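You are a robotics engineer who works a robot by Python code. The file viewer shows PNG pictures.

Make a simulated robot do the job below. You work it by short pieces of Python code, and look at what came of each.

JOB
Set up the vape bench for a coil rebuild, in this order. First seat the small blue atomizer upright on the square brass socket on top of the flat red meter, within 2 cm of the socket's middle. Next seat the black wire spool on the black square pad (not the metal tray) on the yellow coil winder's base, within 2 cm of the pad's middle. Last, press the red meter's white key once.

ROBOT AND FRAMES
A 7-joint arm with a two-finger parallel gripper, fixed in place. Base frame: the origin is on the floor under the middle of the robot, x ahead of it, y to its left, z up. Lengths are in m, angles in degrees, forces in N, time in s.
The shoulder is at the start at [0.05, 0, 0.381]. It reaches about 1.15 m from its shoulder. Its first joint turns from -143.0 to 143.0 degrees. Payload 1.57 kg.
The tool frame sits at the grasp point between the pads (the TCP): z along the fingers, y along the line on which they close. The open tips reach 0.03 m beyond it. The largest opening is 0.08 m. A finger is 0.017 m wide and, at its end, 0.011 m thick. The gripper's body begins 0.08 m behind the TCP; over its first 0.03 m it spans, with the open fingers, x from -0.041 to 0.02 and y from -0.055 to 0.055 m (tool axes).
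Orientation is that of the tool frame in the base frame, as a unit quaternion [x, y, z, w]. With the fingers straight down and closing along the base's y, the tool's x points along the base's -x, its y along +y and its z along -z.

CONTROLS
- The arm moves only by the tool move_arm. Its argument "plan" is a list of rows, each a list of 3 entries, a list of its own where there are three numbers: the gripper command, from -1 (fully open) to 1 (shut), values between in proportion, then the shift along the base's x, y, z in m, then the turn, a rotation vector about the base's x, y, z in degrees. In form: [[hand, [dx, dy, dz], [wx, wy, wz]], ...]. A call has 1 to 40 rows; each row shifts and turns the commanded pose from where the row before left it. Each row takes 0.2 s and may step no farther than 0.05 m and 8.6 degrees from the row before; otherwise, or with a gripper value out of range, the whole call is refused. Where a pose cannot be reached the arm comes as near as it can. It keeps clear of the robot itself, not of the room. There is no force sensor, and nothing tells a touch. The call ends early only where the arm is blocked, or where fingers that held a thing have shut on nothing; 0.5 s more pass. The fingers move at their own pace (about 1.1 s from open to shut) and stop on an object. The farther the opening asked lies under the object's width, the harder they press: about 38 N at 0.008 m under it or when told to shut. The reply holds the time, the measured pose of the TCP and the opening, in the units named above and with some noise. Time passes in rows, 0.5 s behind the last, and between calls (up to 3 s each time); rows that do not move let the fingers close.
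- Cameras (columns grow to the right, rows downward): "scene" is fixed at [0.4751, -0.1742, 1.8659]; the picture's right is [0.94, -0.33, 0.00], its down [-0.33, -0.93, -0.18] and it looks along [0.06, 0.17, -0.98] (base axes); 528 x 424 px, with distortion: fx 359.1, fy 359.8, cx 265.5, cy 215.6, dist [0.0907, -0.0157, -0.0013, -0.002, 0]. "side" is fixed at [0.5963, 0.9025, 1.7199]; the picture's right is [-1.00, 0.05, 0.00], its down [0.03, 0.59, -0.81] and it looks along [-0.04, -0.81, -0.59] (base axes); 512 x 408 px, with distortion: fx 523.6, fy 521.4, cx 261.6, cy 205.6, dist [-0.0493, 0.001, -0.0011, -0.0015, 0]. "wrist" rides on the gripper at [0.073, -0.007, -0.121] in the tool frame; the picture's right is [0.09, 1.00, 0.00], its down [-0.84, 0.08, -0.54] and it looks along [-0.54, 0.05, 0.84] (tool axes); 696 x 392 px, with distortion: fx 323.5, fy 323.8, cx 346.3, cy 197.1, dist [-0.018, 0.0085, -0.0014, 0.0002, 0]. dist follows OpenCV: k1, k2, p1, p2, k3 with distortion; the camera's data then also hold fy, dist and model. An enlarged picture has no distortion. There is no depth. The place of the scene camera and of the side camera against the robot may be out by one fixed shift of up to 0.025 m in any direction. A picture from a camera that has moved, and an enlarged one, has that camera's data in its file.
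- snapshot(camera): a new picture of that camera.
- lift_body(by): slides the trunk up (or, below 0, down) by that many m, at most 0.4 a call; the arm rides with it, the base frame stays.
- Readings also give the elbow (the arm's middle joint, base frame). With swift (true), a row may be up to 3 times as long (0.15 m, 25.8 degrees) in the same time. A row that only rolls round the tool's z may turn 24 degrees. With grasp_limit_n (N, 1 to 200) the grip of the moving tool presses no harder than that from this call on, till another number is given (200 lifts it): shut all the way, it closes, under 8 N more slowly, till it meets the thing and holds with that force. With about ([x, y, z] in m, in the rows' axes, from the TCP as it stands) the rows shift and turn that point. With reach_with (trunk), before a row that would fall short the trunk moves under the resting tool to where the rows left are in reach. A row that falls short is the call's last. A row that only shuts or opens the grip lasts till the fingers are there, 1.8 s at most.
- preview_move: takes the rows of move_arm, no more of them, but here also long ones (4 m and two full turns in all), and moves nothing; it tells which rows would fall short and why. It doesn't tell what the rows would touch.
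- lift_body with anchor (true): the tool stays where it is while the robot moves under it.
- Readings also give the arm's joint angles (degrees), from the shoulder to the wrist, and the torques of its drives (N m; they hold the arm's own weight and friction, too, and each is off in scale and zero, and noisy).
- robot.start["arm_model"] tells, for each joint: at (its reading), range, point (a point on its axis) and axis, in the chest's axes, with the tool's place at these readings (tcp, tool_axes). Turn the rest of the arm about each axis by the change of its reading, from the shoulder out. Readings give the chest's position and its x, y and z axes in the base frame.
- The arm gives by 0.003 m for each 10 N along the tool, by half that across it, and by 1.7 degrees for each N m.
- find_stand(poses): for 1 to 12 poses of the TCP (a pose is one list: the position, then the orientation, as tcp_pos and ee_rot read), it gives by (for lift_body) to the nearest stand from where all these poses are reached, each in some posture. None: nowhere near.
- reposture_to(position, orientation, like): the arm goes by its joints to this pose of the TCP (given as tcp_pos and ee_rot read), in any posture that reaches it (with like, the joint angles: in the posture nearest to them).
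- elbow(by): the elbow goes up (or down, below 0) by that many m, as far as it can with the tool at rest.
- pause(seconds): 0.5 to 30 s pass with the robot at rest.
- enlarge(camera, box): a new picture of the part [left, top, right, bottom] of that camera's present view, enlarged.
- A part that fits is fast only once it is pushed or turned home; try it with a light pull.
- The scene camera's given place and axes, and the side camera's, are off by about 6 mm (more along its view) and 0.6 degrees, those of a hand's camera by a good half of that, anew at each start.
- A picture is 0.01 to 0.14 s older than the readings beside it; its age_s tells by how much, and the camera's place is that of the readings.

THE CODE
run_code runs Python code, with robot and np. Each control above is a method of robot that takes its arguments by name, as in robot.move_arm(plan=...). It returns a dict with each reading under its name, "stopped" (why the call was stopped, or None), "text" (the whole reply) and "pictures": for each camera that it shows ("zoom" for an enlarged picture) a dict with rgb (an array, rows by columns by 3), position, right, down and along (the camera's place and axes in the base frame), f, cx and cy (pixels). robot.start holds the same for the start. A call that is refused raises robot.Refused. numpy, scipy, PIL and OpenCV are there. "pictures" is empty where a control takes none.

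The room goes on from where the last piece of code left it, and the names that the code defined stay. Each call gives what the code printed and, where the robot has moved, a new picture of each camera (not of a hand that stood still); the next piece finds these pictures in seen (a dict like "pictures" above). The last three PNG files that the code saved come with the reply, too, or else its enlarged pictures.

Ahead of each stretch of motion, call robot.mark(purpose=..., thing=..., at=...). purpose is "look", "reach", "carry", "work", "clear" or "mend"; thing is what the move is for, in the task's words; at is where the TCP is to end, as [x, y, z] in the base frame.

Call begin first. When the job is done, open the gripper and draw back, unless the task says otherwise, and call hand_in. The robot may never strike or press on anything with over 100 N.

Request:
begin()

```text
The code runs in /workdir/runs/start0.
clock: 0.0
tcp_pos: [0.3215, -0.4024, 0.7368]
ee_rot: [0.001, 1.0, 0.0, 0.0]
grip_width: 0.0801
joint angles: [52.6, 7.0, 1.6, 10.8, -3.3, 38.6, -55.2]
joint torques: [-0.42, -17.52, -2.01, -2.61, -0.14, 0.16, 0.03]
elbow: [0.187, -0.2073, 0.9651]
trunk travel left (down, up): [-0.101, 0.109]
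chest position: [0.0, 0.0006, 0.4651]
chest axes: [[1.0, 0.0, -0.0005], [0.0, 1.0, 0.0008], [0.0005, -0.0008, 1.0]]
at 0 s; pictures: scene, wrist, side
```

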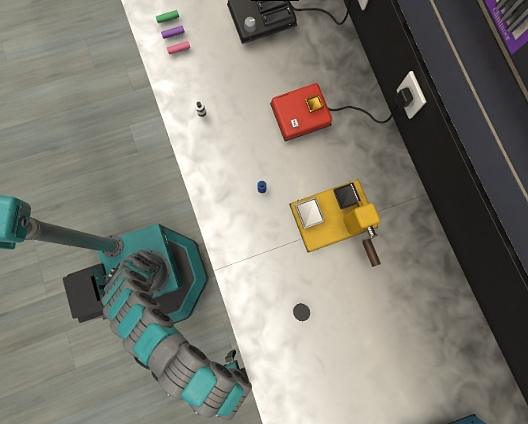

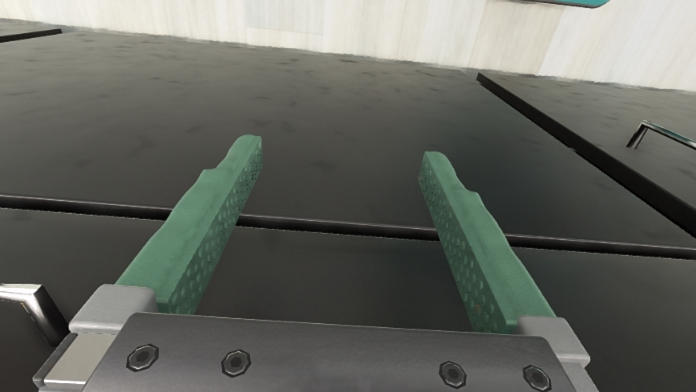

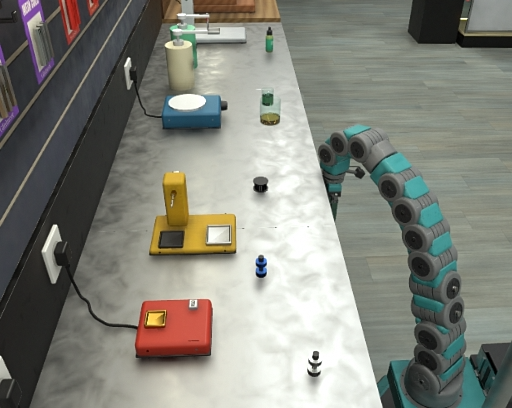

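```python
import json
s=robot.start
for k,v in s.items():
    if k!='pictures': print(k, v)
for k,p in s['pictures'].items():
    print(k,{a:b for a,b in p.items() if a!='rgb'})
from PIL import Image
z1=robot.enlarge(camera='scene',box=[240,70,400,270])
z2=robot.enlarge(camera='side',box=[120,160,300,380])
for z in (z1,z2):
    print(z['text']); print({a:b for a,b in z['pictures']['zoom'].items() if a!='rgb'}, z['pictures']['zoom']['rgb'].shape)
```

```text
stopped None
text clock: 0.0
tcp_pos: [0.3215, -0.4024, 0.7368]
ee_rot: [0.001, 1.0, 0.0, 0.0]
grip_width: 0.0801
joint angles: [52.6, 7.0, 1.6, 10.8, -3.3, 38.6, -55.2]
joint torques: [-0.42, -17.52, -2.01, -2.61, -0.14, 0.16, 0.03]
elbow: [0.187, -0.2073, 0.9651]
trunk travel left (down, up): [-0.101, 0.109]
chest position: [0.0, 0.0006, 0.4651]
chest axes: [[1.0, 0.0, -0.0005], [0.0, 1.0, 0.0008], [0.0005, -0.0008, 1.0]]
clock 0.0
tcp_pos [0.3215, -0.4024, 0.7368]
ee_rot [0.001, 1.0, 0.0, 0.0]
grip_width 0.0801
joint angles [52.6, 7.0, 1.6, 10.8, -3.3, 38.6, -55.2]
joint torques [-0.42, -17.52, -2.01, -2.61, -0.14, 0.16, 0.03]
elbow [0.187, -0.2073, 0.9651]
trunk travel left (down, up) [-0.101, 0.109]
chest position [0.0, 0.0006, 0.4651]
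chest axes [[1.0, 0.0, -0.0005], [0.0, 1.0, 0.0008], [0.0005, -0.0008, 1.0]]
arm_model {'at': [52.58, 6.99, 1.61, 10.79, -3.35, 38.6, -55.22], 'range': [[-141.0, 141.0], [-24.0, 37.0], [-36.0, 36.0], [-17.0, 37.0], [-164.0, 164.0], [-39.0, 39.0], [-172.0, 172.0]], 'point': [[0.0498, 0.0003, -0.0847], [0.0656, -0.0203, 0.1416], [0.0952, -0.0623, 0.276], [0.1862, -0.2063, 0.5001], [0.2232, -0.2595, 0.5315], [0.3214, -0.4007, 0.4869], [0.3214, -0.4007, 0.4269]], 'axis': [[0.0005, -0.0008, -1.0], [2.3826, 1.823, -0.0002], [1.1352, -1.4838, -0.714], [3.2206, 2.363, 0.2098], [0.5138, -0.739, 0.4358], [2.4632, 1.7125, -0.0004], [0.0003, -0.0007, -1.0]], 'slides': [False, False, False, False, False, False, False], 'tcp': [0.3215, -0.4009, 0.2719], 'tool_axes': [[-1.0, -0.0004, -0.0003], [-0.0004, 1.0, -0.0007], [0.0003, -0.0007, -1.0]]}
scene {'position': array([ 0.4751, -0.1742,  1.8659]), 'right': array([ 0.9427, -0.3337,  0.    ]), 'down': array([-0.3281, -0.9268, -0.1824]), 'along': array([ 0.0609,  0.172 , -0.9832]), 'f': 359.1, 'cx': 265.5, 'cy': 215.6, 'fy': 359.8, 'dist': array([ 0.0907, -0.0157, -0.0013, -0.002 ,  0.    ]), 'model': 'radial', 'age_s': 0.021}
wrist {'position': array([ 0.2485, -0.4089,  0.8566]), 'right': array([-9.350e-02,  9.956e-01, -1.000e-04]), 'down': array([0.8368, 0.0787, 0.5419]), 'along': array([ 0.5395,  0.0507, -0.8405]), 'f': 323.5, 'cx': 346.3, 'cy': 197.1, 'fy': 323.8, 'dist': array([-0.018 ,  0.0085, -0.0014,  0.0002,  0.    ]), 'model': 'radial', 'age_s': 0.044}
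side {'position': array([0.5963, 0.9025, 1.7199]), 'right': array([-0.9989,  0.0469,  0.    ]), 'down': array([ 0.0275,  0.5859, -0.8099]), 'along': array([-0.038 , -0.809 , -0.5866]), 'f': 523.6, 'cx': 261.6, 'cy': 205.6, 'fy': 521.4, 'dist': array([-0.0493,  0.001 , -0.0011, -0.0015,  0.    ]), 'model': 'radial', 'age_s': 0.052}
2.16 times; it has an f, cx and cy of its own
{'position': array([ 0.4751, -0.1742,  1.8659]), 'right': array([ 0.9427, -0.3337,  0.    ]), 'down': array([-0.3281, -0.9268, -0.1824]), 'along': array([ 0.0609,  0.172 , -0.9832]), 'f': 774.0, 'cx': 148.0, 'cy': 308.0, 'age_s': 0.021} (425, 528, 3)
1.84 times; it has an f, cx and cy of its own
{'position': array([0.5963, 0.9025, 1.7199]), 'right': array([-0.9989,  0.0469,  0.    ]), 'down': array([ 0.0275,  0.5859, -0.8099]), 'along': array([-0.038 , -0.809 , -0.5866]), 'f': 963.0, 'cx': 351.5, 'cy': 84.2, 'age_s': 0.052} (410, 512, 3)
at 0 s; pictures: 002_zoom.png, 003_zoom.png
```

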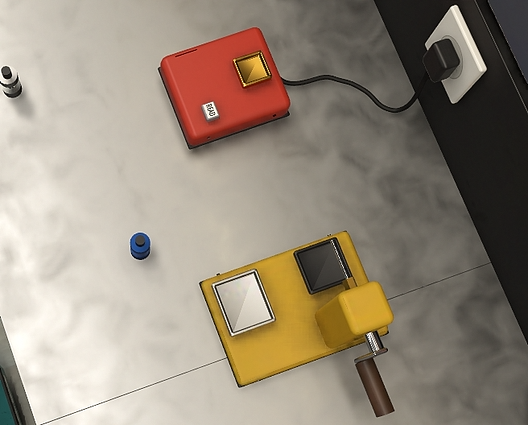

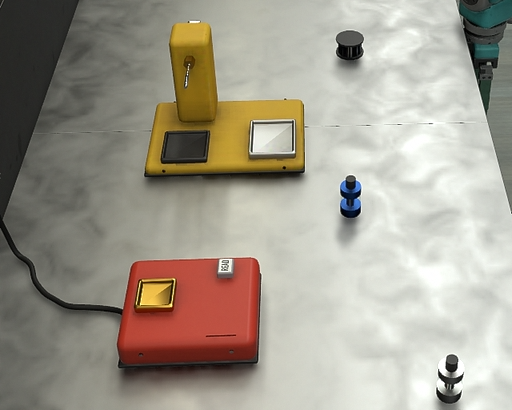

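```python
import cv2
Z={}
def zoom(name,cam,cx,cy,w):
    shp={'scene':(528,424),'side':(512,408),'wrist':(696,392)}[cam]
    h=w*shp[1]/shp[0]
    r=robot.enlarge(camera=cam,box=[int(round(cx-w/2)),int(round(cy-h/2)),int(round(cx+w/2)),int(round(cy+h/2))])
    Z[name]=r['pictures']['zoom']
    return Z[name]
def save(names,fn,sc=2):
    ims=[cv2.resize(Z[n]['rgb'] if isinstance(n,str) else n,None,fx=sc,fy=sc,interpolation=cv2.INTER_CUBIC) for n in names]
    H=max(i.shape[0] for i in ims)
    ims=[np.pad(i,((0,H-i.shape[0]),(0,0),(0,0))) for i in ims]
    Image.fromarray(np.hstack(ims)).save(fn)
    print(fn,[i.shape for i in ims])
zoom('a_sc','scene',262,187,60); zoom('a_si','side',261,266,60)
zoom('s_sc','scene',301,312,60); zoom('s_si','side',260,184,60)
zoom('m_sc','scene',302,111,86); zoom('m_si','side',174,326,90)
save(['a_sc','a_si'],'a.png',1.5);save(['s_sc','s_si'],'s.png',1.5);save(['m_sc','m_si'],'m.png',1.5)
for n,p in Z.items(): print(n,p['f'],p['cx'],p['cy'],p['rgb'].shape)
```

```text
a.png [(638, 792, 3), (638, 768, 3)]
s.png [(638, 792, 3), (638, 768, 3)]
m.png [(638, 792, 3), (638, 768, 3)]
a_sc 3165.1 294.6 463.5 (425, 528, 3)
a_si 4435.0 260.5 -310.1 (410, 512, 3)
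s_sc 3177.7 -49.0 -633.1 (425, 528, 3)
s_si 4450.3 269.3 388.9 (410, 512, 3)
m_sc 2217.3 39.9 849.2 (425, 528, 3)
m_si 2923.0 747.7 -474.4 (410, 512, 3)
at 0 s; pictures: a.png, s.png, m.png
```

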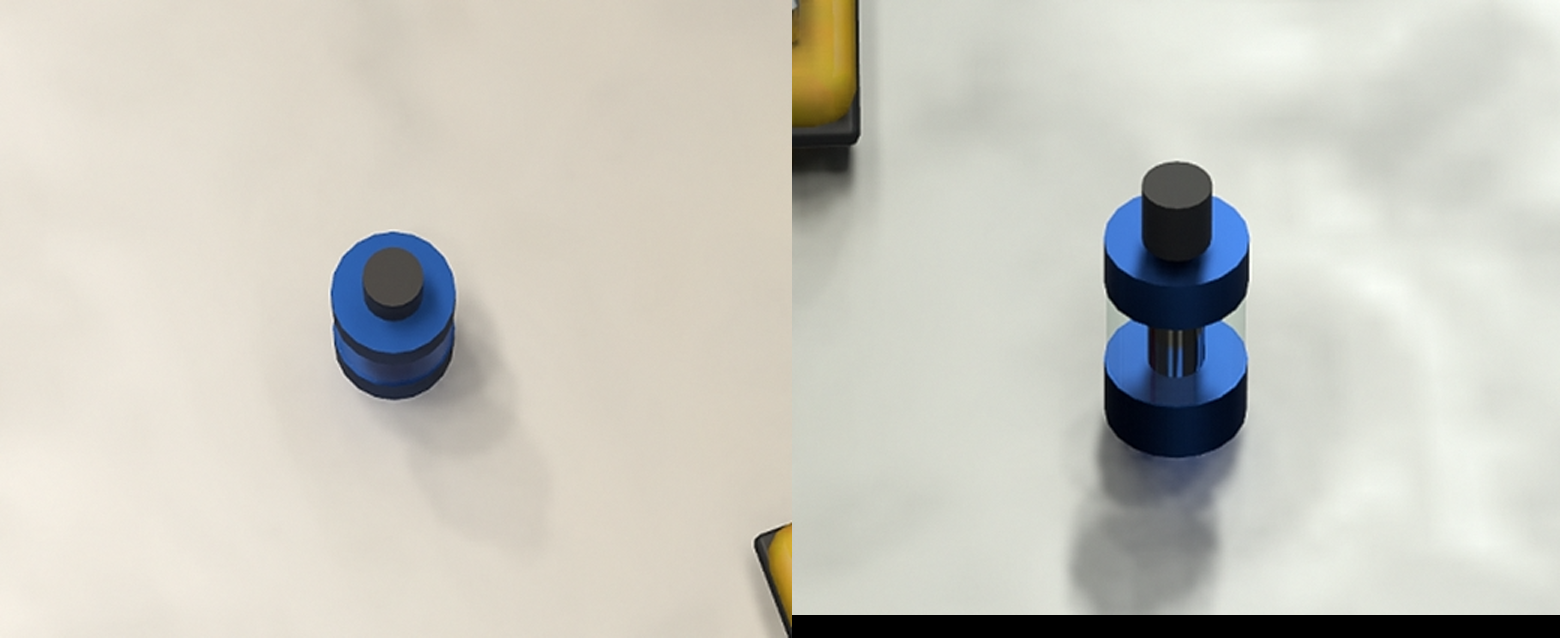

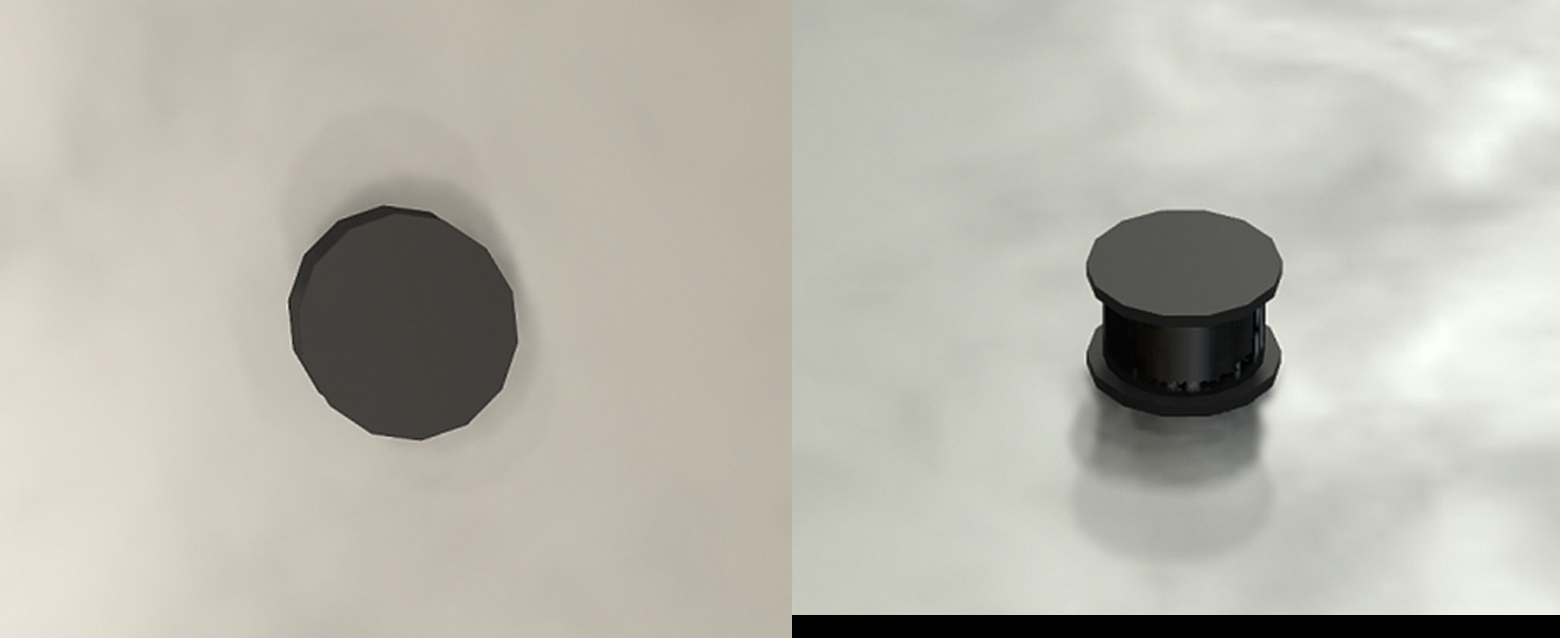

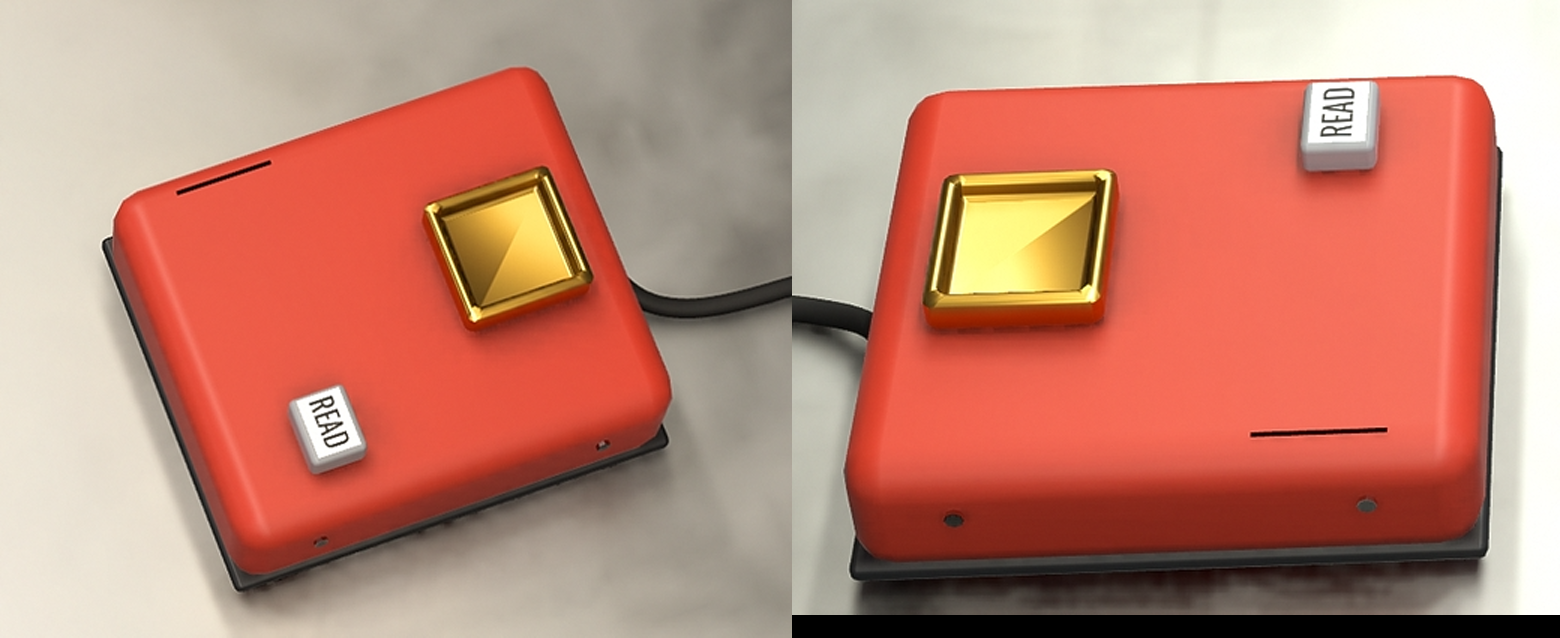

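```python
zoom('w_sc','scene',336,218,110); zoom('w_si','side',192,214,120)
zoom('p_sc','scene',350,200,60); zoom('p_si','side',174,222,80)
zoom('h_sc','scene',232,372,86); zoom('h_si','side',338,185,110)
save(['w_sc','w_si'],'w.png',1.5);save(['p_sc','p_si'],'p.png',1.5);save(['h_sc','h_si'],'h.png',1.5)
def ray(p,u,v):
    if 'dist' in p and p.get('dist') is not None:
        K=np.array([[p['f'],0,p['cx']],[0,p.get('fy',p['f']),p['cy']],[0,0,1]])
        x,y=cv2.undistortPoints(np.array([[[u,v]]],float),K,np.array(p['dist'],float))[0,0]
    else: x,y=(u-p['cx'])/p['f'],(v-p['cy'])/p['f']
    d=x*np.array(p['right'])+y*np.array(p['down'])+np.array(p['along'])
    return np.array(p['position'],float),d/np.linalg.norm(d)
def tri(*rs):
    A=np.zeros((3,3));b=np.zeros(3)
    for o,d in rs:
        M=np.eye(3)-np.outer(d,d);A+=M;b+=M@o
    X=np.linalg.solve(A,b)
    return X,[round(float(np.linalg.norm(np.cross(X-o,d))),4) for o,d in rs]
def onz(r,z):
    o,d=r;return o+d*(z-o[2])/d[2]
def proj(p,X):
    X=np.array(X,float)-p['position'];z=X@p['along'];x=X@p['right']/z;y=X@p['down']/z
    if p.get('dist') is not None:
        k1,k2,p1,p2,k3=p['dist'];r2=x*x+y*y;c=1+k1*r2+k2*r2**2
        x,y=x*c+2*p1*x*y+p2*(r2+2*x*x),y*c+p1*(r2+2*y*y)+2*p2*x*y
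    return np.array([p['f']*x+p['cx'],p.get('fy',p['f'])*y+p['cy']]).T
def px(u,s=1.5): return (u+.5)/s-.5
def T(n,a,b):
    X,e=tri(ray(Z[n+'_sc'],px(a[0]),px(a[1])),ray(Z[n+'_si'],px(b[0]-792),px(b[1])));return X.round(4),e
np.set_printoptions(precision=4,suppress=True)
print('atom tip',T('a',(393,277),(1177,185)))
print('atom top',T('a',(393,292),(1177,239)))
print('atom bot',T('a',(394,341),(1176,409)))
print('spool top',T('s',(408,326),(1184,262)))
print('key',T('m',(328,423),(1339,112)))
for a,b in [((425,203),(1104,305)),((546,168),(925,308)),((593,281),(946,174)),((472,320),(1117,171))]: print('sock',T('m',a,b))
print('slot',T('m',(178,193),(1387,430)),T('m',(271,162),(1251,435)))
print('base corner',T('m',(104,240),(1486,552)))
```

```text
w.png [(638, 792, 3), (638, 768, 3)]
p.png [(638, 792, 3), (638, 768, 3)]
h.png [(638, 792, 3), (638, 768, 3)]
atom tip (array([0.5533, 0.0623, 0.9752]), [0.0045, 0.0045])
atom top (array([0.5533, 0.0625, 0.9633]), [0.0045, 0.0045])
atom bot (array([0.5534, 0.0629, 0.9245]), [0.0047, 0.0047])
spool top (array([ 0.5397, -0.2718,  0.9514]), [0.0041, 0.0041])
key (array([0.6907, 0.1905, 0.9726]), [0.0049, 0.0049])
sock (array([0.74  , 0.2453, 0.9723]), [0.0038, 0.0038])
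sock (array([0.7784, 0.2443, 0.9718]), [0.0048, 0.0048])
sock (array([0.7784, 0.2061, 0.973 ]), [0.005, 0.005])
sock (array([0.7404, 0.2065, 0.9727]), [0.0044, 0.0044])
slot (array([0.6761, 0.2761, 0.9643]), [0.0047, 0.0047]) (array([0.7052, 0.2763, 0.9644]), [0.0048, 0.0048])
base corner (array([0.6564, 0.2846, 0.933 ]), [0.0046, 0.0046])
at 0 s; pictures: w.png, p.png, h.png
```

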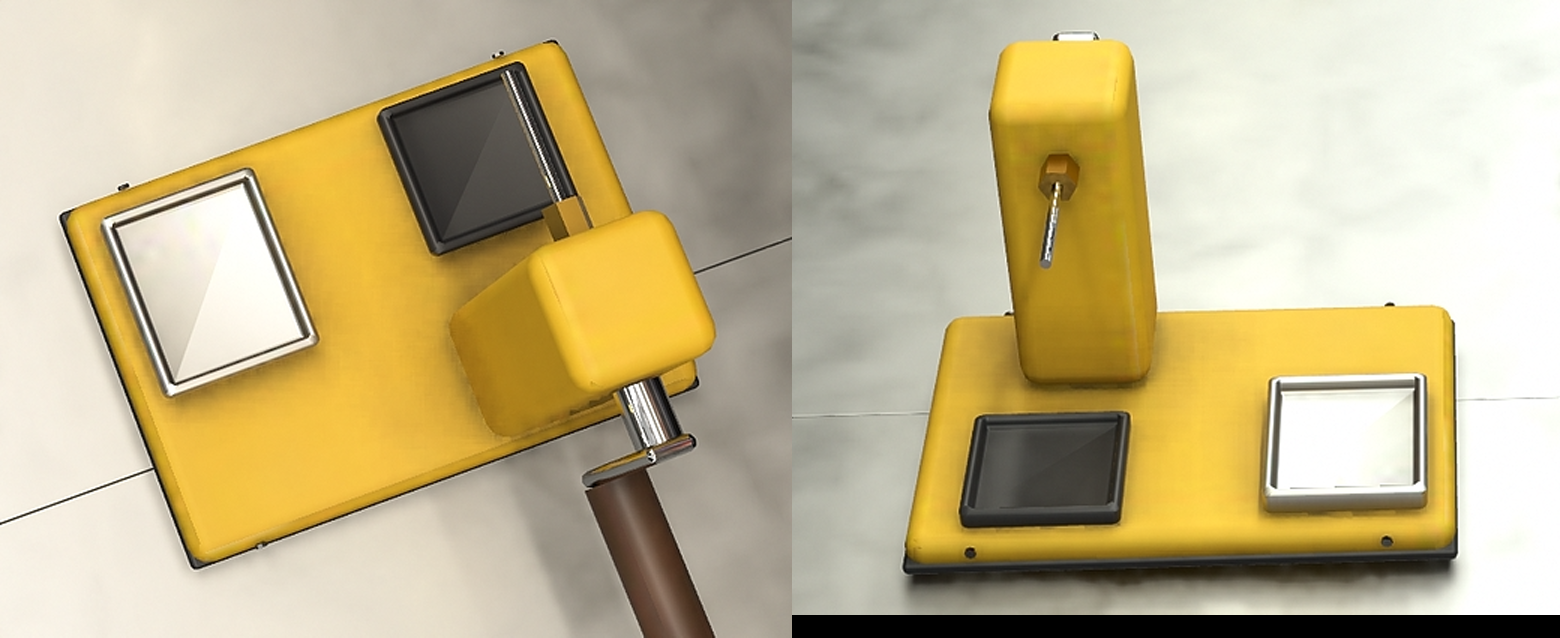

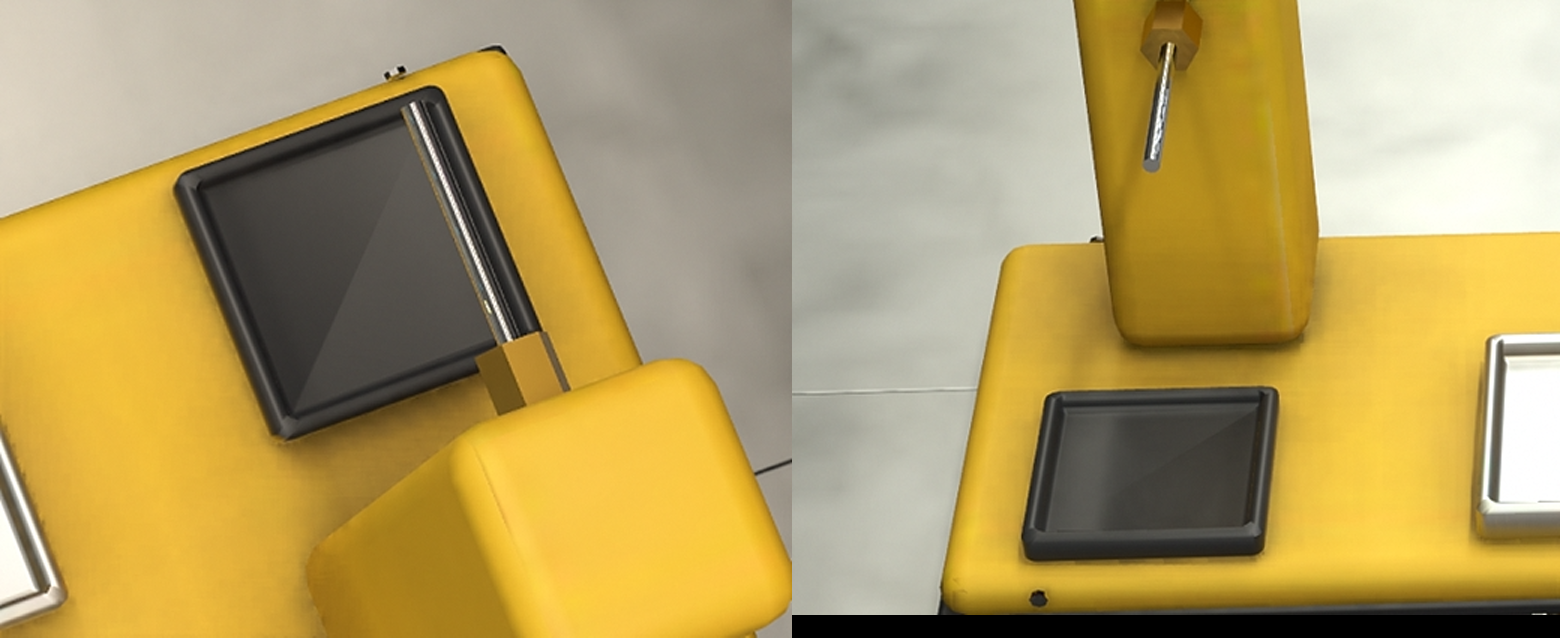

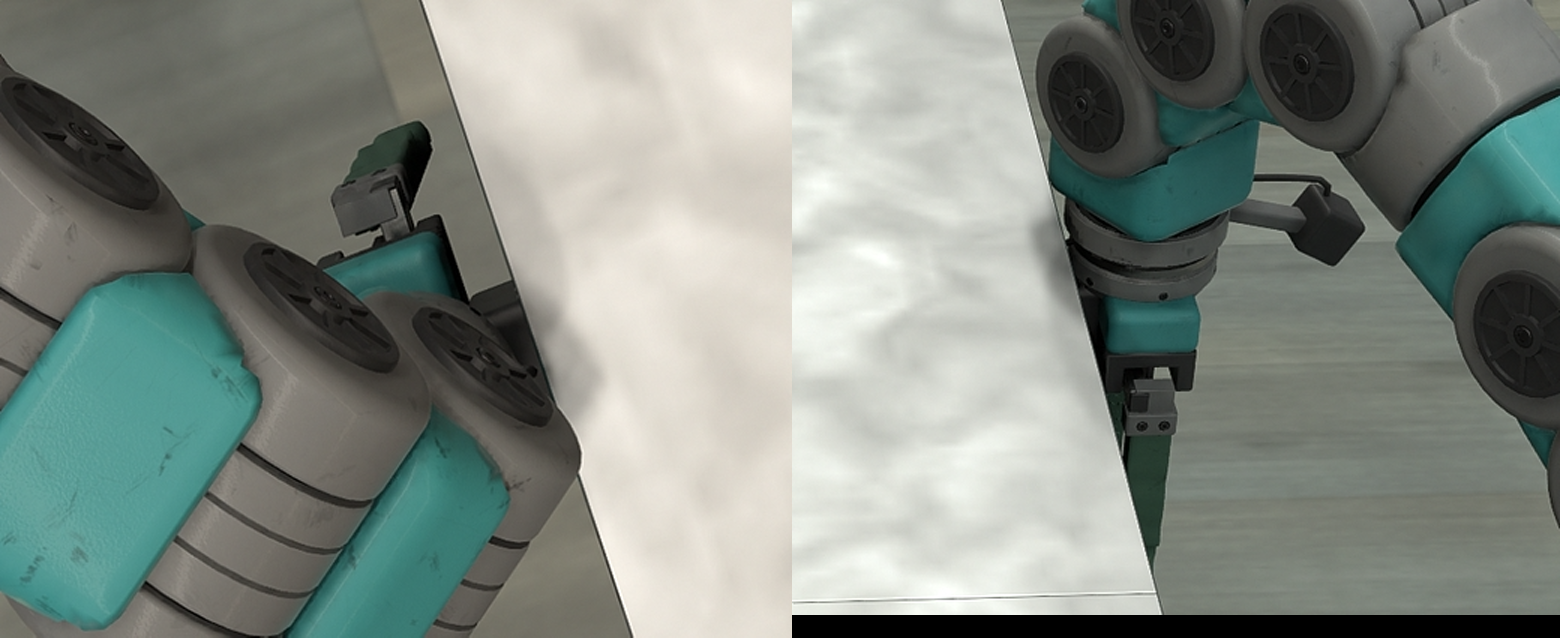

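```python
for a,b in [((181,180),(1259,536)),((437,90),(1028,541)),((284,432),(1273,391))]: print('pad',T('p',a,b))
print('rod tip',T('p',(413,105),(1152,165)))
print('rod base',T('p',(514,338),(1170,45)))
print('post top',T('w',(622,298),(1061,80)))
print('post corner',T('w',(535,258),(1122,118)),T('w',(665,216),(997,118)),T('w',(588,385),(1126,46)))
print('base corner',T('w',(61,215),(1456,545)),T('w',(556,40),(904,560)))
for a,b in [((105,220),(1424,488)),((248,172),(1266,491)),((316,340),(1272,379)),((170,392),(1423,377))]: print('tray',T('w',a,b))
sc=s['pictures']['scene'];si=s['pictures']['side'];wr=s['pictures']['wrist']
for uv in [(421,0),(634,637)]: print('edge',onz(ray(Z['h_sc'],px(uv[0]),px(uv[1])),0.925))
for uv in [(1002,0),(1162,614)]: print('edge',onz(ray(Z['h_si'],px(uv[0]-792),px(uv[1])),0.925))
print('atom dia',124/1.5/3165.1*((np.array([0.5533, 0.0625, 0.9633])-sc['position'])@sc['along']),145/1.5/4435*((np.array([0.5533, 0.0625, 0.9633])-si['position'])@si['along']))
print('spool dia',222/1.5/3177.7*((np.array([ 0.5397, -0.2718,  0.9514])-sc['position'])@sc['along']),196/1.5/4450*((np.array([ 0.5397, -0.2718,  0.9514])-si['position'])@si['along']))
# hand
for X in ([0.3215,-0.4024+.04,0.7368-.03],[0.3215,-0.4024+.051,0.7368-.03],[0.3215,-0.4024+.055,0.7368+.08],wr['position']):
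    print(X,proj(Z['h_sc'],X)*1.5,proj(Z['h_si'],X)*1.5+[792,0])
print([m for m in dir(robot) if not m.startswith('_')])
```

```text
pad (array([ 0.7278, -0.0086,  0.9509]), [0.0046, 0.0046])
pad (array([ 0.7821, -0.0084,  0.9515]), [0.0046, 0.0046])
pad (array([ 0.7282, -0.0626,  0.9517]), [0.0048, 0.0048])
rod tip (array([ 0.7453, -0.0268,  1.0469]), [0.0044, 0.0044])
rod base (array([ 0.7453, -0.0722,  1.0489]), [0.0041, 0.0041])
post top (array([ 0.7452, -0.11  ,  1.0678]), [0.0046, 0.0046])
post corner (array([ 0.7235, -0.0889,  1.0653]), [0.0031, 0.0031]) (array([ 0.7674, -0.09  ,  1.0657]), [0.0034, 0.0034]) (array([ 0.7241, -0.1319,  1.0681]), [0.004, 0.004])
base corner (array([ 0.6077, -0.0027,  0.9356]), [0.0047, 0.0047]) (array([ 0.8034, -0.0015,  0.9367]), [0.0052, 0.0052])
tray (array([ 0.619, -0.013,  0.954]), [0.0042, 0.0042])
tray (array([ 0.6745, -0.0135,  0.954 ]), [0.0051, 0.0051])
tray (array([ 0.6751, -0.0787,  0.9537]), [0.0048, 0.0048])
tray (array([ 0.6193, -0.0788,  0.9529]), [0.0044, 0.0044])
edge [ 0.3602 -0.271   0.925 ]
edge [ 0.3617 -0.4401  0.925 ]
edge [ 0.3675 -0.5327  0.925 ]
edge [ 0.3676 -0.0876  0.925 ]
atom dia 0.024365944498857324 0.024521195971439314
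spool dia 0.0412782623658621 0.04119557656928839
[0.3215, -0.3624, 0.7068] [453.0932 219.3243] [1123.6749  610.7826]
[0.3215, -0.3514, 0.7068] [442.3398 185.9723] [1127.4645  626.0963]
[0.3215, -0.3474, 0.8168] [409.5666 246.2771] [1149.0027  430.9922]
[ 0.2485 -0.4089  0.8566] [220.1162 587.8839] [1300.3683  270.1268]
['Refused', 'start']
at 0 s; pictures: none, as the robot has not moved
```

```python
from scipy.spatial.transform import Rotation as Ro, Slerp
R0=Ro.from_quat([0,1,0,0])
def ori(yaw,th): return Ro.from_euler('z',yaw,degrees=True)*Ro.from_euler('y',-th,degrees=True)*R0
def pose(p,yaw,th): return [float(v) for v in list(p)+list(ori(yaw,th).as_quat())]
for name,p,yaw in [('atom',[0.54,0.06,0.96],10),('sock',[0.745,0.222,1.0],17),('sock_up',[0.745,0.222,1.04],17),('spool',[0.525,-0.265,0.955],-25),('pad',[0.74,-0.035,0.975],-5),('pad_up',[0.74,-0.035,1.0],-5),('key',[0.675,0.186,1.02],17)]:
    out=[]
    for th in (0,15,25,35,45,55,65):
        r=robot.find_stand(poses=[pose(p,yaw,th)])
        out.append((th,r.get('by')))
    print(name,out)
print(r)
```

```text
atom [(0, None), (15, None), (25, 0.1), (35, 0.1), (45, 0.1), (55, 0.1), (65, 0.0)]
sock [(0, None), (15, None), (25, None), (35, None), (45, None), (55, 0.1), (65, 0.1)]
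sock_up [(0, None), (15, None), (25, None), (35, None), (45, None), (55, None), (65, 0.1)]
spool [(0, None), (15, None), (25, 0.1), (35, 0.1), (45, 0.1), (55, 0.1), (65, 0.0)]
pad [(0, None), (15, None), (25, None), (35, None), (45, 0.1), (55, 0.1), (65, 0.1)]
pad_up [(0, None), (15, None), (25, None), (35, None), (45, 0.1), (55, 0.1), (65, 0.1)]
key [(0, None), (15, None), (25, None), (35, None), (45, 0.1), (55, 0.1), (65, 0.1)]
{'stopped': None, 'text': 'by: 0.1', 'by': 0.1, 'pictures': {}}
at 0 s; pictures: scene, wrist, side
```

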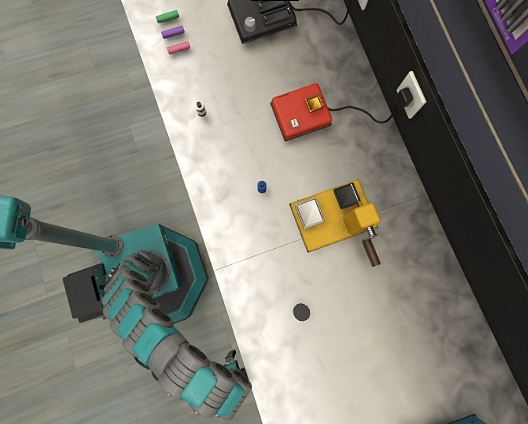

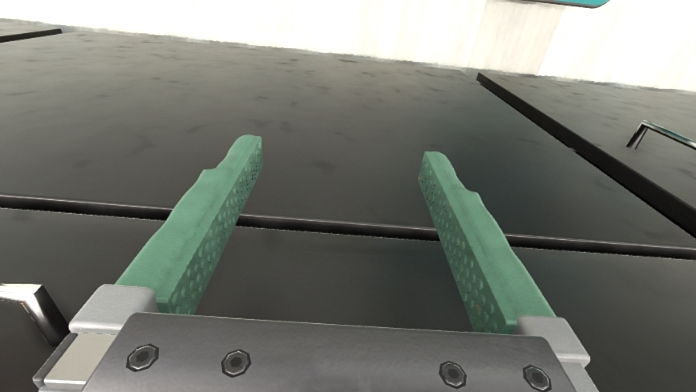

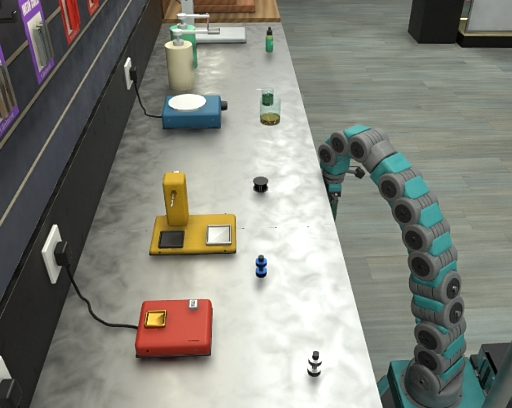

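```python
from scipy.optimize import least_squares
def fk(q,cz):
    p=np.array([0.05,0,cz-0.0847]);R=np.eye(3);P=[p.copy()]
    def rot(ax,a):
        nonlocal R;R=R@Ro.from_euler(ax,a,degrees=True).as_matrix()
    def adv(l):
        nonlocal p;p=p+R[:,2]*l;P.append(p.copy())
    rot('z',-q[0]);adv(0.085)
    for i in range(3): rot('y',q[1]);adv(.072)
    for i in range(2): rot('x',q[2]);adv(.072)
    for i in range(4): rot('y',q[3]);adv(.072)
    rot('z',q[4]);adv(.063)
    for l in (.072,.072,.06): rot('y',q[5]);adv(l)
    rot('z',q[6]);adv(.155)
    return np.array(P),R
q0=np.array(s['arm_model']['at']);P,R=fk(q0,0.4651);print(P,R)
rng=np.array(s['arm_model']['range'])
def ik(p,Rt,cz,qi):
    def f(q):
        P,R=fk(q,cz)
        return np.r_[(P[-1]-p)*100,(Rt.inv()*Ro.from_matrix(R)).as_rotvec()*20,0.001*q[2]*2,0.001*q[4]*.5]
    r=least_squares(f,np.clip(qi,rng[:,0]+.01,rng[:,1]-.01),bounds=(rng[:,0],rng[:,1]))
    return r.x,np.linalg.norm(r.fun[:6])
def clr(q,cz,ex=0.364,ez=0.925):
    P,R=fk(q,cz)
    D=np.vstack([np.linspace(P[i],P[i+1],10) for i in range(len(P)-2)])
    return np.hypot(np.maximum(ex-D[:,0],0),np.maximum(D[:,2]-ez,0)).min()
for name,p in [('atom',[0.54,0.06,0.96]),('sock',[0.745,0.222,1.0]),('sock_up',[0.745,0.222,1.03]),('spool',[0.525,-0.265,0.955]),('pad',[0.74,-0.035,0.975]),('key',[0.67,0.186,0.995])]:
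    yaw=np.degrees(np.arctan2(p[1],p[0]-.05))
    for th in (40,45,50,55,60,65):
        q,e=ik(np.array(p),ori(yaw,th),0.57,[-yaw,5,0,5,0,25,0])
        print(name,th,q.round(1),round(e,2),'clear',round(clr(q,0.57),3))
```

```text
[[ 0.05    0.      0.3804]
 [ 0.05    0.      0.4654]
 [ 0.0553 -0.007   0.5369]
 [ 0.0659 -0.0208  0.6067]
 [ 0.0816 -0.0412  0.674 ]
 [ 0.0956 -0.0629  0.7412]
 [ 0.108  -0.0858  0.8083]
 [ 0.1279 -0.1183  0.8694]
 [ 0.1544 -0.1592  0.9224]
 [ 0.1868 -0.2071  0.9652]
 [ 0.2238 -0.2604  0.9966]
 [ 0.2562 -0.3069  1.024 ]
 [ 0.2963 -0.3646  1.0081]
 [ 0.3219 -0.4015  0.9518]
 [ 0.3219 -0.4015  0.8918]
 [ 0.3219 -0.4015  0.7368]] [[-1.     -0.0005 -0.0001]
 [-0.0005  1.     -0.0001]
 [ 0.0001 -0.0001 -1.    ]]
atom 40 [-7.  -1.1 -0.  17.8  0.  24.1 -0. ] 0.0 clear 0.154
atom 45 [-7.  -2.4 -0.  19.8  0.  21.  -0. ] 0.0 clear 0.145
atom 50 [-7.  -3.5 -0.  21.7  0.  17.9  0. ] 0.0 clear 0.135
atom 55 [-7.  -4.5  0.  23.6  0.  14.8 -0. ] 0.0 clear 0.124
atom 60 [-7.  -5.4 -0.  25.3  0.  11.7 -0. ] 0.0 clear 0.112
atom 65 [-7.  -6.2 -0.  27.   0.   8.5 -0. ] 0.0 clear 0.101
sock 40 [-17.7  16.4  -0.   -4.6   0.   34.6   0. ] 2.4 clear 0.022
sock 45 [-17.7  16.4   0.   -4.6  -0.   33.9  -0. ] 1.01 clear 0.022
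sock 50 [-17.7  13.7   0.    0.3  -0.   29.3   0. ] 0.0 clear 0.063
sock 55 [-17.7  10.6   0.    6.   -0.   23.1  -0. ] 0.0 clear 0.11
sock 60 [-17.7   8.7   0.    9.6  -0.   18.5   0. ] 0.0 clear 0.133
sock 65 [-17.7   7.4  -0.   12.4   0.   14.4  -0. ] 0.0 clear 0.141
sock_up 40 [-17.7  15.9   0.   -4.5  -0.   34.   -0. ] 3.74 clear 0.033
sock_up 45 [-17.7  15.9   0.   -4.5  -0.   33.3  -0. ] 2.35 clear 0.032
sock_up 50 [-17.7  15.9   0.   -4.4  -0.   32.6  -0. ] 0.96 clear 0.031
sock_up 55 [-17.7  13.    0.    0.7  -0.   27.7  -0. ] 0.0 clear 0.076
sock_up 60 [-17.7  10.1   0.    6.2  -0.   21.7  -0. ] 0.0 clear 0.12
sock_up 65 [-17.7   8.3   0.    9.7  -0.   17.1   0. ] 0.0 clear 0.141
spool 40 [29.2  1.4 -0.  15.7  0.  24.3 -0. ] 0.0 clear 0.149
spool 45 [29.2  0.1 -0.  17.9  0.  21.  -0. ] 0.0 clear 0.14
spool 50 [29.2 -1.  -0.  20.   0.  17.7 -0. ] 0.0 clear 0.13
spool 55 [29.2 -2.  -0.  21.9  0.  14.5 -0. ] 0.0 clear 0.119
spool 60 [29.2 -2.9  0.  23.8 -0.  11.2  0. ] 0.0 clear 0.107
spool 65 [29.2 -3.7  0.  25.5  0.   8.  -0. ] 0.0 clear 0.096
pad 40 [ 2.9 13.7 -0.  -0.6  0.  33.8  0. ] 0.0 clear 0.056
pad 45 [ 2.9 10.2  0.   5.5 -0.  27.4 -0. ] 0.0 clear 0.11
pad 50 [ 2.9  8.2 -0.   9.2  0.  22.8 -0. ] 0.0 clear 0.138
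pad 55 [ 2.9  6.7 -0.  12.2  0.  18.7 -0. ] 0.0 clear 0.139
pad 60 [ 2.9  5.4  0.  14.7 -0.  14.9  0. ] 0.0 clear 0.127
pad 65 [ 2.9  4.4  0.  17.  -0.  11.2  0. ] 0.0 clear 0.116
key 40 [-16.7  10.1  -0.    3.4   0.   32.1   0. ] 0.0 clear 0.127
key 45 [-16.7   7.7   0.    7.7  -0.   27.1  -0. ] 0.0 clear 0.163
key 50 [-16.7   5.9   0.   10.9  -0.   22.9   0. ] 0.0 clear 0.17
key 55 [-16.7   4.5  -0.   13.7   0.   19.   -0. ] 0.0 clear 0.159
key 60 [-16.7   3.3  -0.   16.1   0.   15.3  -0. ] 0.0 clear 0.147
key 65 [-16.7   2.3  -0.   18.2   0.   11.7   0. ] 0.0 clear 0.136
at 0 s; pictures: none, as the robot has not moved
```

```python
zoom('r_sc','scene',165,325,220); zoom('r_si','side',400,265,220)
save(['r_sc','r_si'],'r.png',1.5)
def overlay(p,pts,sc=1.5):
    im=cv2.resize(p['rgb'],None,fx=sc,fy=sc,interpolation=cv2.INTER_CUBIC).copy()
    for X in pts:
        u,v=(proj(p,X)+.5)*sc-.5
        cv2.circle(im,(int(round(u)),int(round(v))),2,(255,0,255),-1)
    return im
P,R=fk(q0,0.4651)
save([overlay(Z['r_sc'],P),overlay(Z['r_si'],P)],'r.png',1)
save([overlay(Z['h_sc'],P),overlay(Z['h_si'],P)],'h.png',1)
for a,b in [((487,356),(1081,104)),((330,298),(1168,27)),((86,133),(1301,63))]: print('hub',T('h',a,b))
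print(P[-5:])
```

```text
r.png [(638, 792, 3), (638, 768, 3)]
r.png [(638, 792, 3), (638, 768, 3)]
h.png [(638, 792, 3), (638, 768, 3)]
hub (array([ 0.3582, -0.3522,  0.9768]), [0.0033, 0.0033])
hub (array([ 0.3342, -0.3168,  1.0313]), [0.0025, 0.0025])
hub (array([ 0.2948, -0.2609,  1.0464]), [0.0027, 0.0027])
[[ 0.2562 -0.3069  1.024 ]
 [ 0.2963 -0.3646  1.0081]
 [ 0.3219 -0.4015  0.9518]
 [ 0.3219 -0.4015  0.8918]
 [ 0.3219 -0.4015  0.7368]]
at 0 s; pictures: r.png, h.png
```

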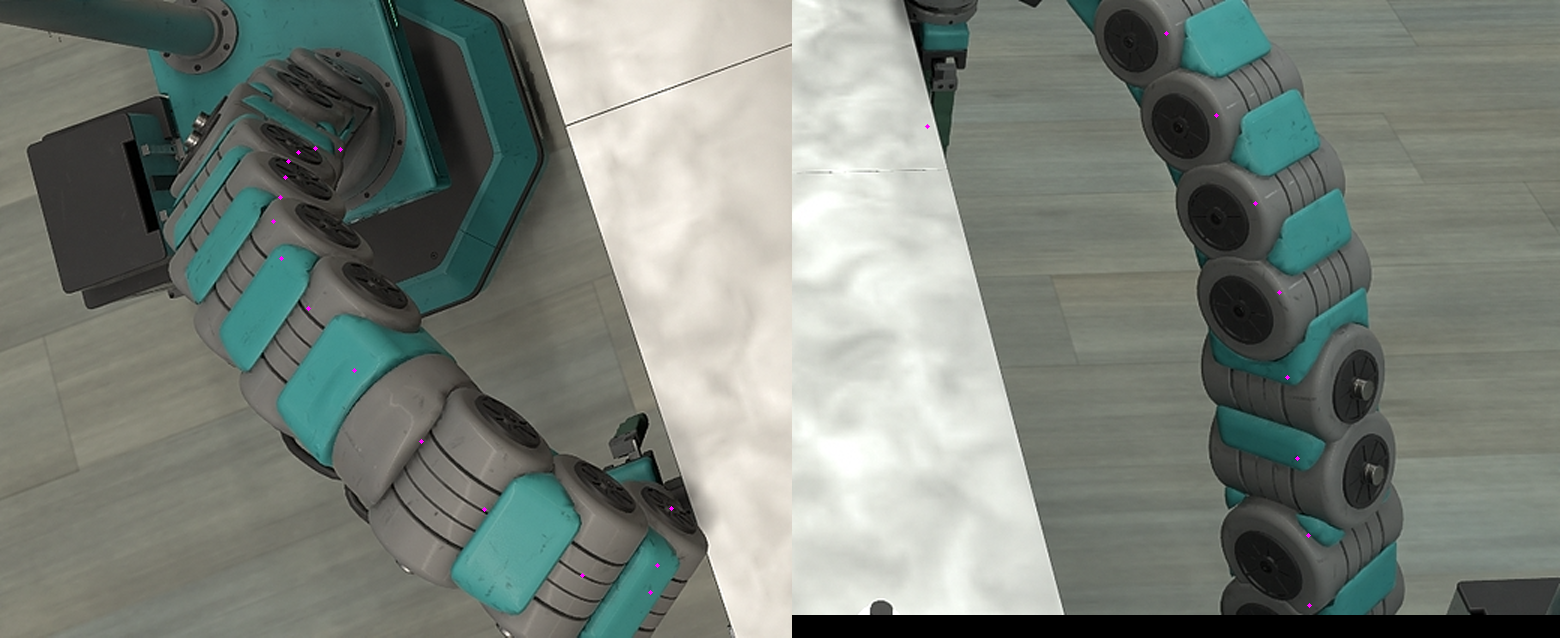

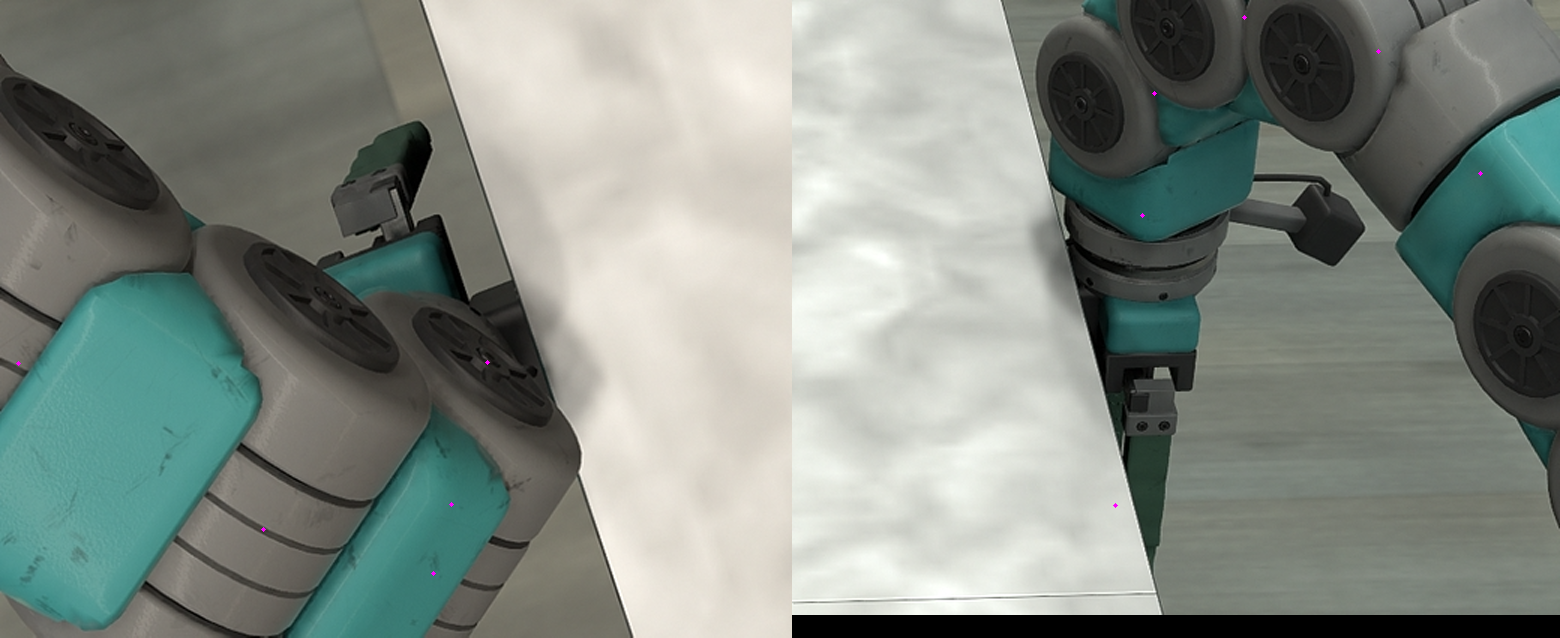

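```python
last=dict(s)
def cur(): return np.array(last['tcp_pos'],float),Ro.from_quat(last['ee_rot'])
HP=np.array([[x,y,.03] for x in(-.009,.009) for y in(-.051,.051)]+[[x,y,z] for x in(-.041,.02) for y in(-.055,.055) for z in(-.08,-.11)]+[[.073+a,-.007+b,-.13+c] for a in(-.01,.03) for b in(-.02,.02) for c in(-.02,.02)])
def hand_clear(p,Rt,ex=.364,ez=.905):
    D=Rt.apply(HP)+p
    return np.hypot(np.maximum(ex-D[:,0],0),np.maximum(D[:,2]-ez,0)).min()
def to_rows(poses,g,start=None):
    p,Rt=start or cur();rows=[]
    gs=g if hasattr(g,'__len__') else [g]*len(poses)
    for (p2,R2),gi in zip(poses,gs):
        rows.append([float(gi),[float(v) for v in p2-p],[float(v) for v in (R2*Rt.inv()).as_rotvec(degrees=True)]]);p,Rt=p2,R2
    return rows
def bez(C,t):
    C=[np.array(c,float) for c in C]
    while len(C)>1: C=[a*(1-t)+b*t for a,b in zip(C[:-1],C[1:])]
    return C[0]
def ease(n,a=0.6): 
    t=np.arange(1,n+1)/n;return (1-a)*t+a*(t*t*(3-2*t))
def curve(C,Ra,Rb,n,rt=lambda t:t,a=0.6):
    tt=np.linspace(0,1,200);B=np.array([bez(C,t) for t in tt]);L=np.r_[0,np.cumsum(np.linalg.norm(np.diff(B,axis=0),axis=1))]
    sl=Slerp([0,1],Ro.concatenate([Ra,Rb]))
    return [(bez(C,np.interp(u*L[-1],L,tt)),sl(float(np.clip(rt(u),0,1)))) for u in ease(n,a)]
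def check(poses,cz,q):
    for p,Rt in poses:
        q,e=ik(p,Rt,cz,q);print(p.round(3),q.round(0),round(e,2),'arm',round(clr(q,cz,ez=.905),3),'hand',round(hand_clear(p,Rt),3))
    return q
def mx(rows): return max(np.linalg.norm(r[1]) for r in rows),max(np.linalg.norm(r[2]) for r in rows)
p0,Rs=cur()
rad=np.array([.55,-.835,0]);RA=Ro.from_rotvec(np.cross(rad,[0,0,1])*np.radians(25))*R0
pA=np.array([0.295,-0.375,0.865])
ps1=curve([p0,[0.285,-0.40,0.755],pA],Rs,RA,6)
q=check(ps1,.4651,q0);rows1=to_rows(ps1,-1);print(mx(rows1))
print(robot.preview_move(plan=rows1)['text'])
TH=58
RG=ori(5,TH);atom=np.array([0.553,0.042,0.902])
pG=atom+[0,0,.028]-RG.apply([0,0,.014]);pPre=pG-RG.apply([0,0,.07])
pB=pA+[0,0,.105]
ps2=curve([pB,[0.33,-0.30,1.05],[0.40,0.01,1.02],pPre],RA,RG,14)
q=check(ps2,.57,q);print(mx(to_rows(ps2,-1,(pB,RA))))
```

```text
[ 0.31  -0.401  0.747] [ 57.   6.   0.  12.   0.  38. -57.] 0.0 arm 0.058 hand 0.015
[ 0.299 -0.396  0.768] [ 58.   5.   0.  12.   0.  37. -58.] 0.0 arm 0.078 hand 0.029
[ 0.294 -0.39   0.797] [ 58.   3.   0.  13.   0.  36. -58.] 0.0 arm 0.098 hand 0.038
[ 0.293 -0.384  0.826] [ 58.   2.   0.  13.   0.  35. -58.] 0.0 arm 0.119 hand 0.043
[ 0.294 -0.378  0.85 ] [ 57.   1.   0.  13.   0.  34. -57.] 0.0 arm 0.135 hand 0.046
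[ 0.295 -0.375  0.865] [ 57.   1.   0.  13.   0.  34. -57.] 0.0 arm 0.145 hand 0.051
(np.float64(0.02952607561305237), np.float64(5.277106601381703))
every row is in reach
[ 0.3   -0.362  0.981] [ 56.   1.   0.  12.   1.  35. -56.] 0.0 arm 0.24 hand 0.056
[ 0.308 -0.341  0.993] [ 54.   1.   1.  12.   3.  35. -54.] 0.0 arm 0.249 hand 0.06
[ 0.318 -0.313  1.003] [ 52.  -0.   1.  12.   4.  36. -51.] 0.0 arm 0.257 hand 0.065
[ 0.328 -0.28   1.011] [ 48.  -1.   1.  12.   6.  35. -47.] 0.0 arm 0.262 hand 0.07
[ 0.341 -0.242  1.017] [ 44.  -2.   2.  13.   7.  35. -43.] 0.0 arm 0.263 hand 0.072
[ 0.354 -0.201  1.019] [ 39.  -4.   2.  15.   7.  33. -38.] 0.0 arm 0.26 hand 0.075
[ 0.368 -0.16   1.02 ] [ 32.  -5.   2.  16.   7.  31. -32.] 0.0 arm 0.253 hand 0.077
[ 0.383 -0.118  1.017] [ 25.  -6.   2.  18.   7.  29. -26.] 0.0 arm 0.244 hand 0.077
[ 0.399 -0.079  1.013] [ 17.  -7.   2.  20.   5.  26. -19.] 0.0 arm 0.231 hand 0.075
[ 0.416 -0.043  1.007] [ 10.  -8.   1.  21.   4.  24. -13.] 0.0 arm 0.216 hand 0.072
[ 0.433 -0.012  1.   ] [ 3. -8.  1. 23.  2. 21. -8.] 0.0 arm 0.199 hand 0.067
[0.451 0.013 0.991] [-1. -8.  0. 24.  1. 18. -3.] 0.0 arm 0.181 hand 0.06
[0.468 0.029 0.982] [-4. -8.  0. 25.  0. 16. -1.] 0.0 arm 0.165 hand 0.053
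[0.482 0.036 0.975] [-5. -8.  0. 26.  0. 14. -1.] 0.0 arm 0.152 hand 0.046
(np.float64(0.043907235487430064), np.float64(4.605710460331386))
at 0 s; pictures: scene, wrist, side
```

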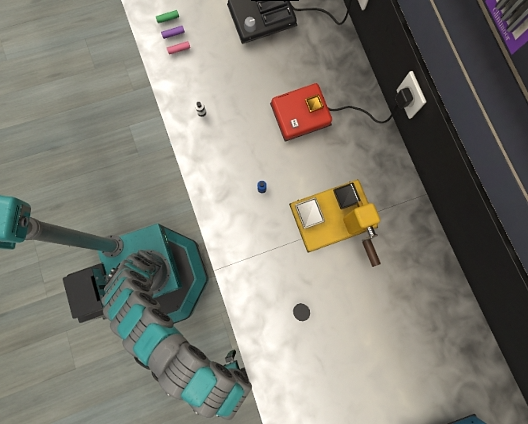

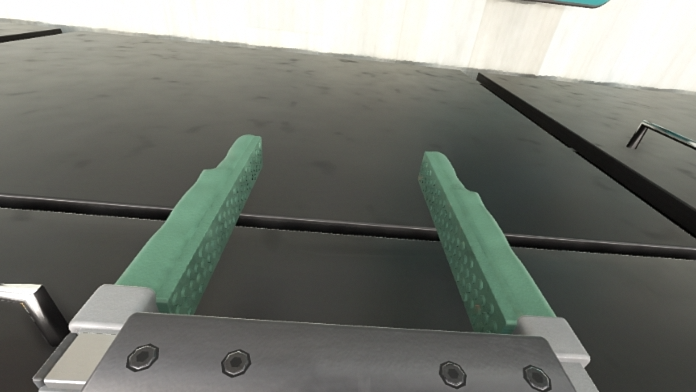

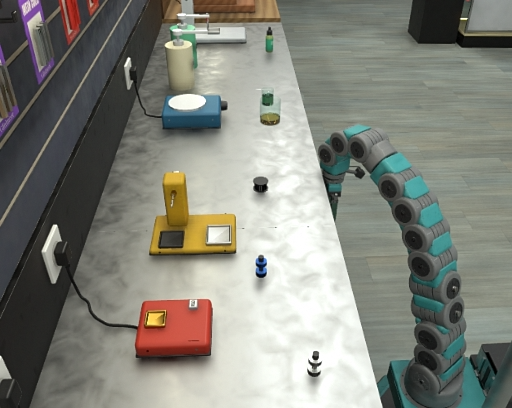

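```python
def go(rows,**k):
    global last
    r=robot.move_arm(plan=rows,**k);last=r;print(r['text']);print('stopped',r['stopped']);return r
robot.mark(purpose='reach',thing='small blue atomizer',at=[float(v) for v in pG])
go(rows1)
if last['stopped'] is None:
    last=robot.lift_body(by=round(min(0.107,last['trunk travel left (down, up)'][1]-0.002),3));print(last['text'])
```

```text
clock: 1.7
tcp_pos: [0.2946, -0.3761, 0.8664]
ee_rot: [0.0, 0.977, -0.179, 0.118]
grip_width: 0.0801
joint angles: [52.0, 1.0, 1.7, 12.4, -5.0, 34.1, -55.0]
joint torques: [-0.27, -11.98, -1.9, -3.02, -0.17, -0.25, 0.05]
elbow: [0.1072, -0.1023, 1.0134]
joints allow a turn about the tool's z of: [240.0, -130.0]
trunk travel left (down, up): [-0.101, 0.109]
chest position: [-0.0002, 0.001, 0.4651]
chest axes: [[1.0, 0.0, 0.0], [0.0, 1.0, 0.0001], [0.0, -0.0001, 1.0]]
stopped None
clock: 3.5
tcp_pos: [0.2942, -0.3733, 0.9735]
ee_rot: [0.0, 0.977, -0.178, 0.118]
grip_width: 0.0801
joint angles: [53.0, 1.0, 1.4, 12.4, -3.9, 34.1, -55.4]
joint torques: [-0.61, -12.79, -1.61, -2.01, -0.2, -0.66, 0.0]
elbow: [0.1066, -0.1008, 1.1197]
trunk travel left (down, up): [-0.208, 0.002]
chest position: [0.001, 0.0003, 0.5723]
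chest axes: [[1.0, 0.0, 0.0], [0.0, 1.0, 0.0001], [0.0, -0.0001, 1.0]]
at 3 s; pictures: scene, wrist, side
```

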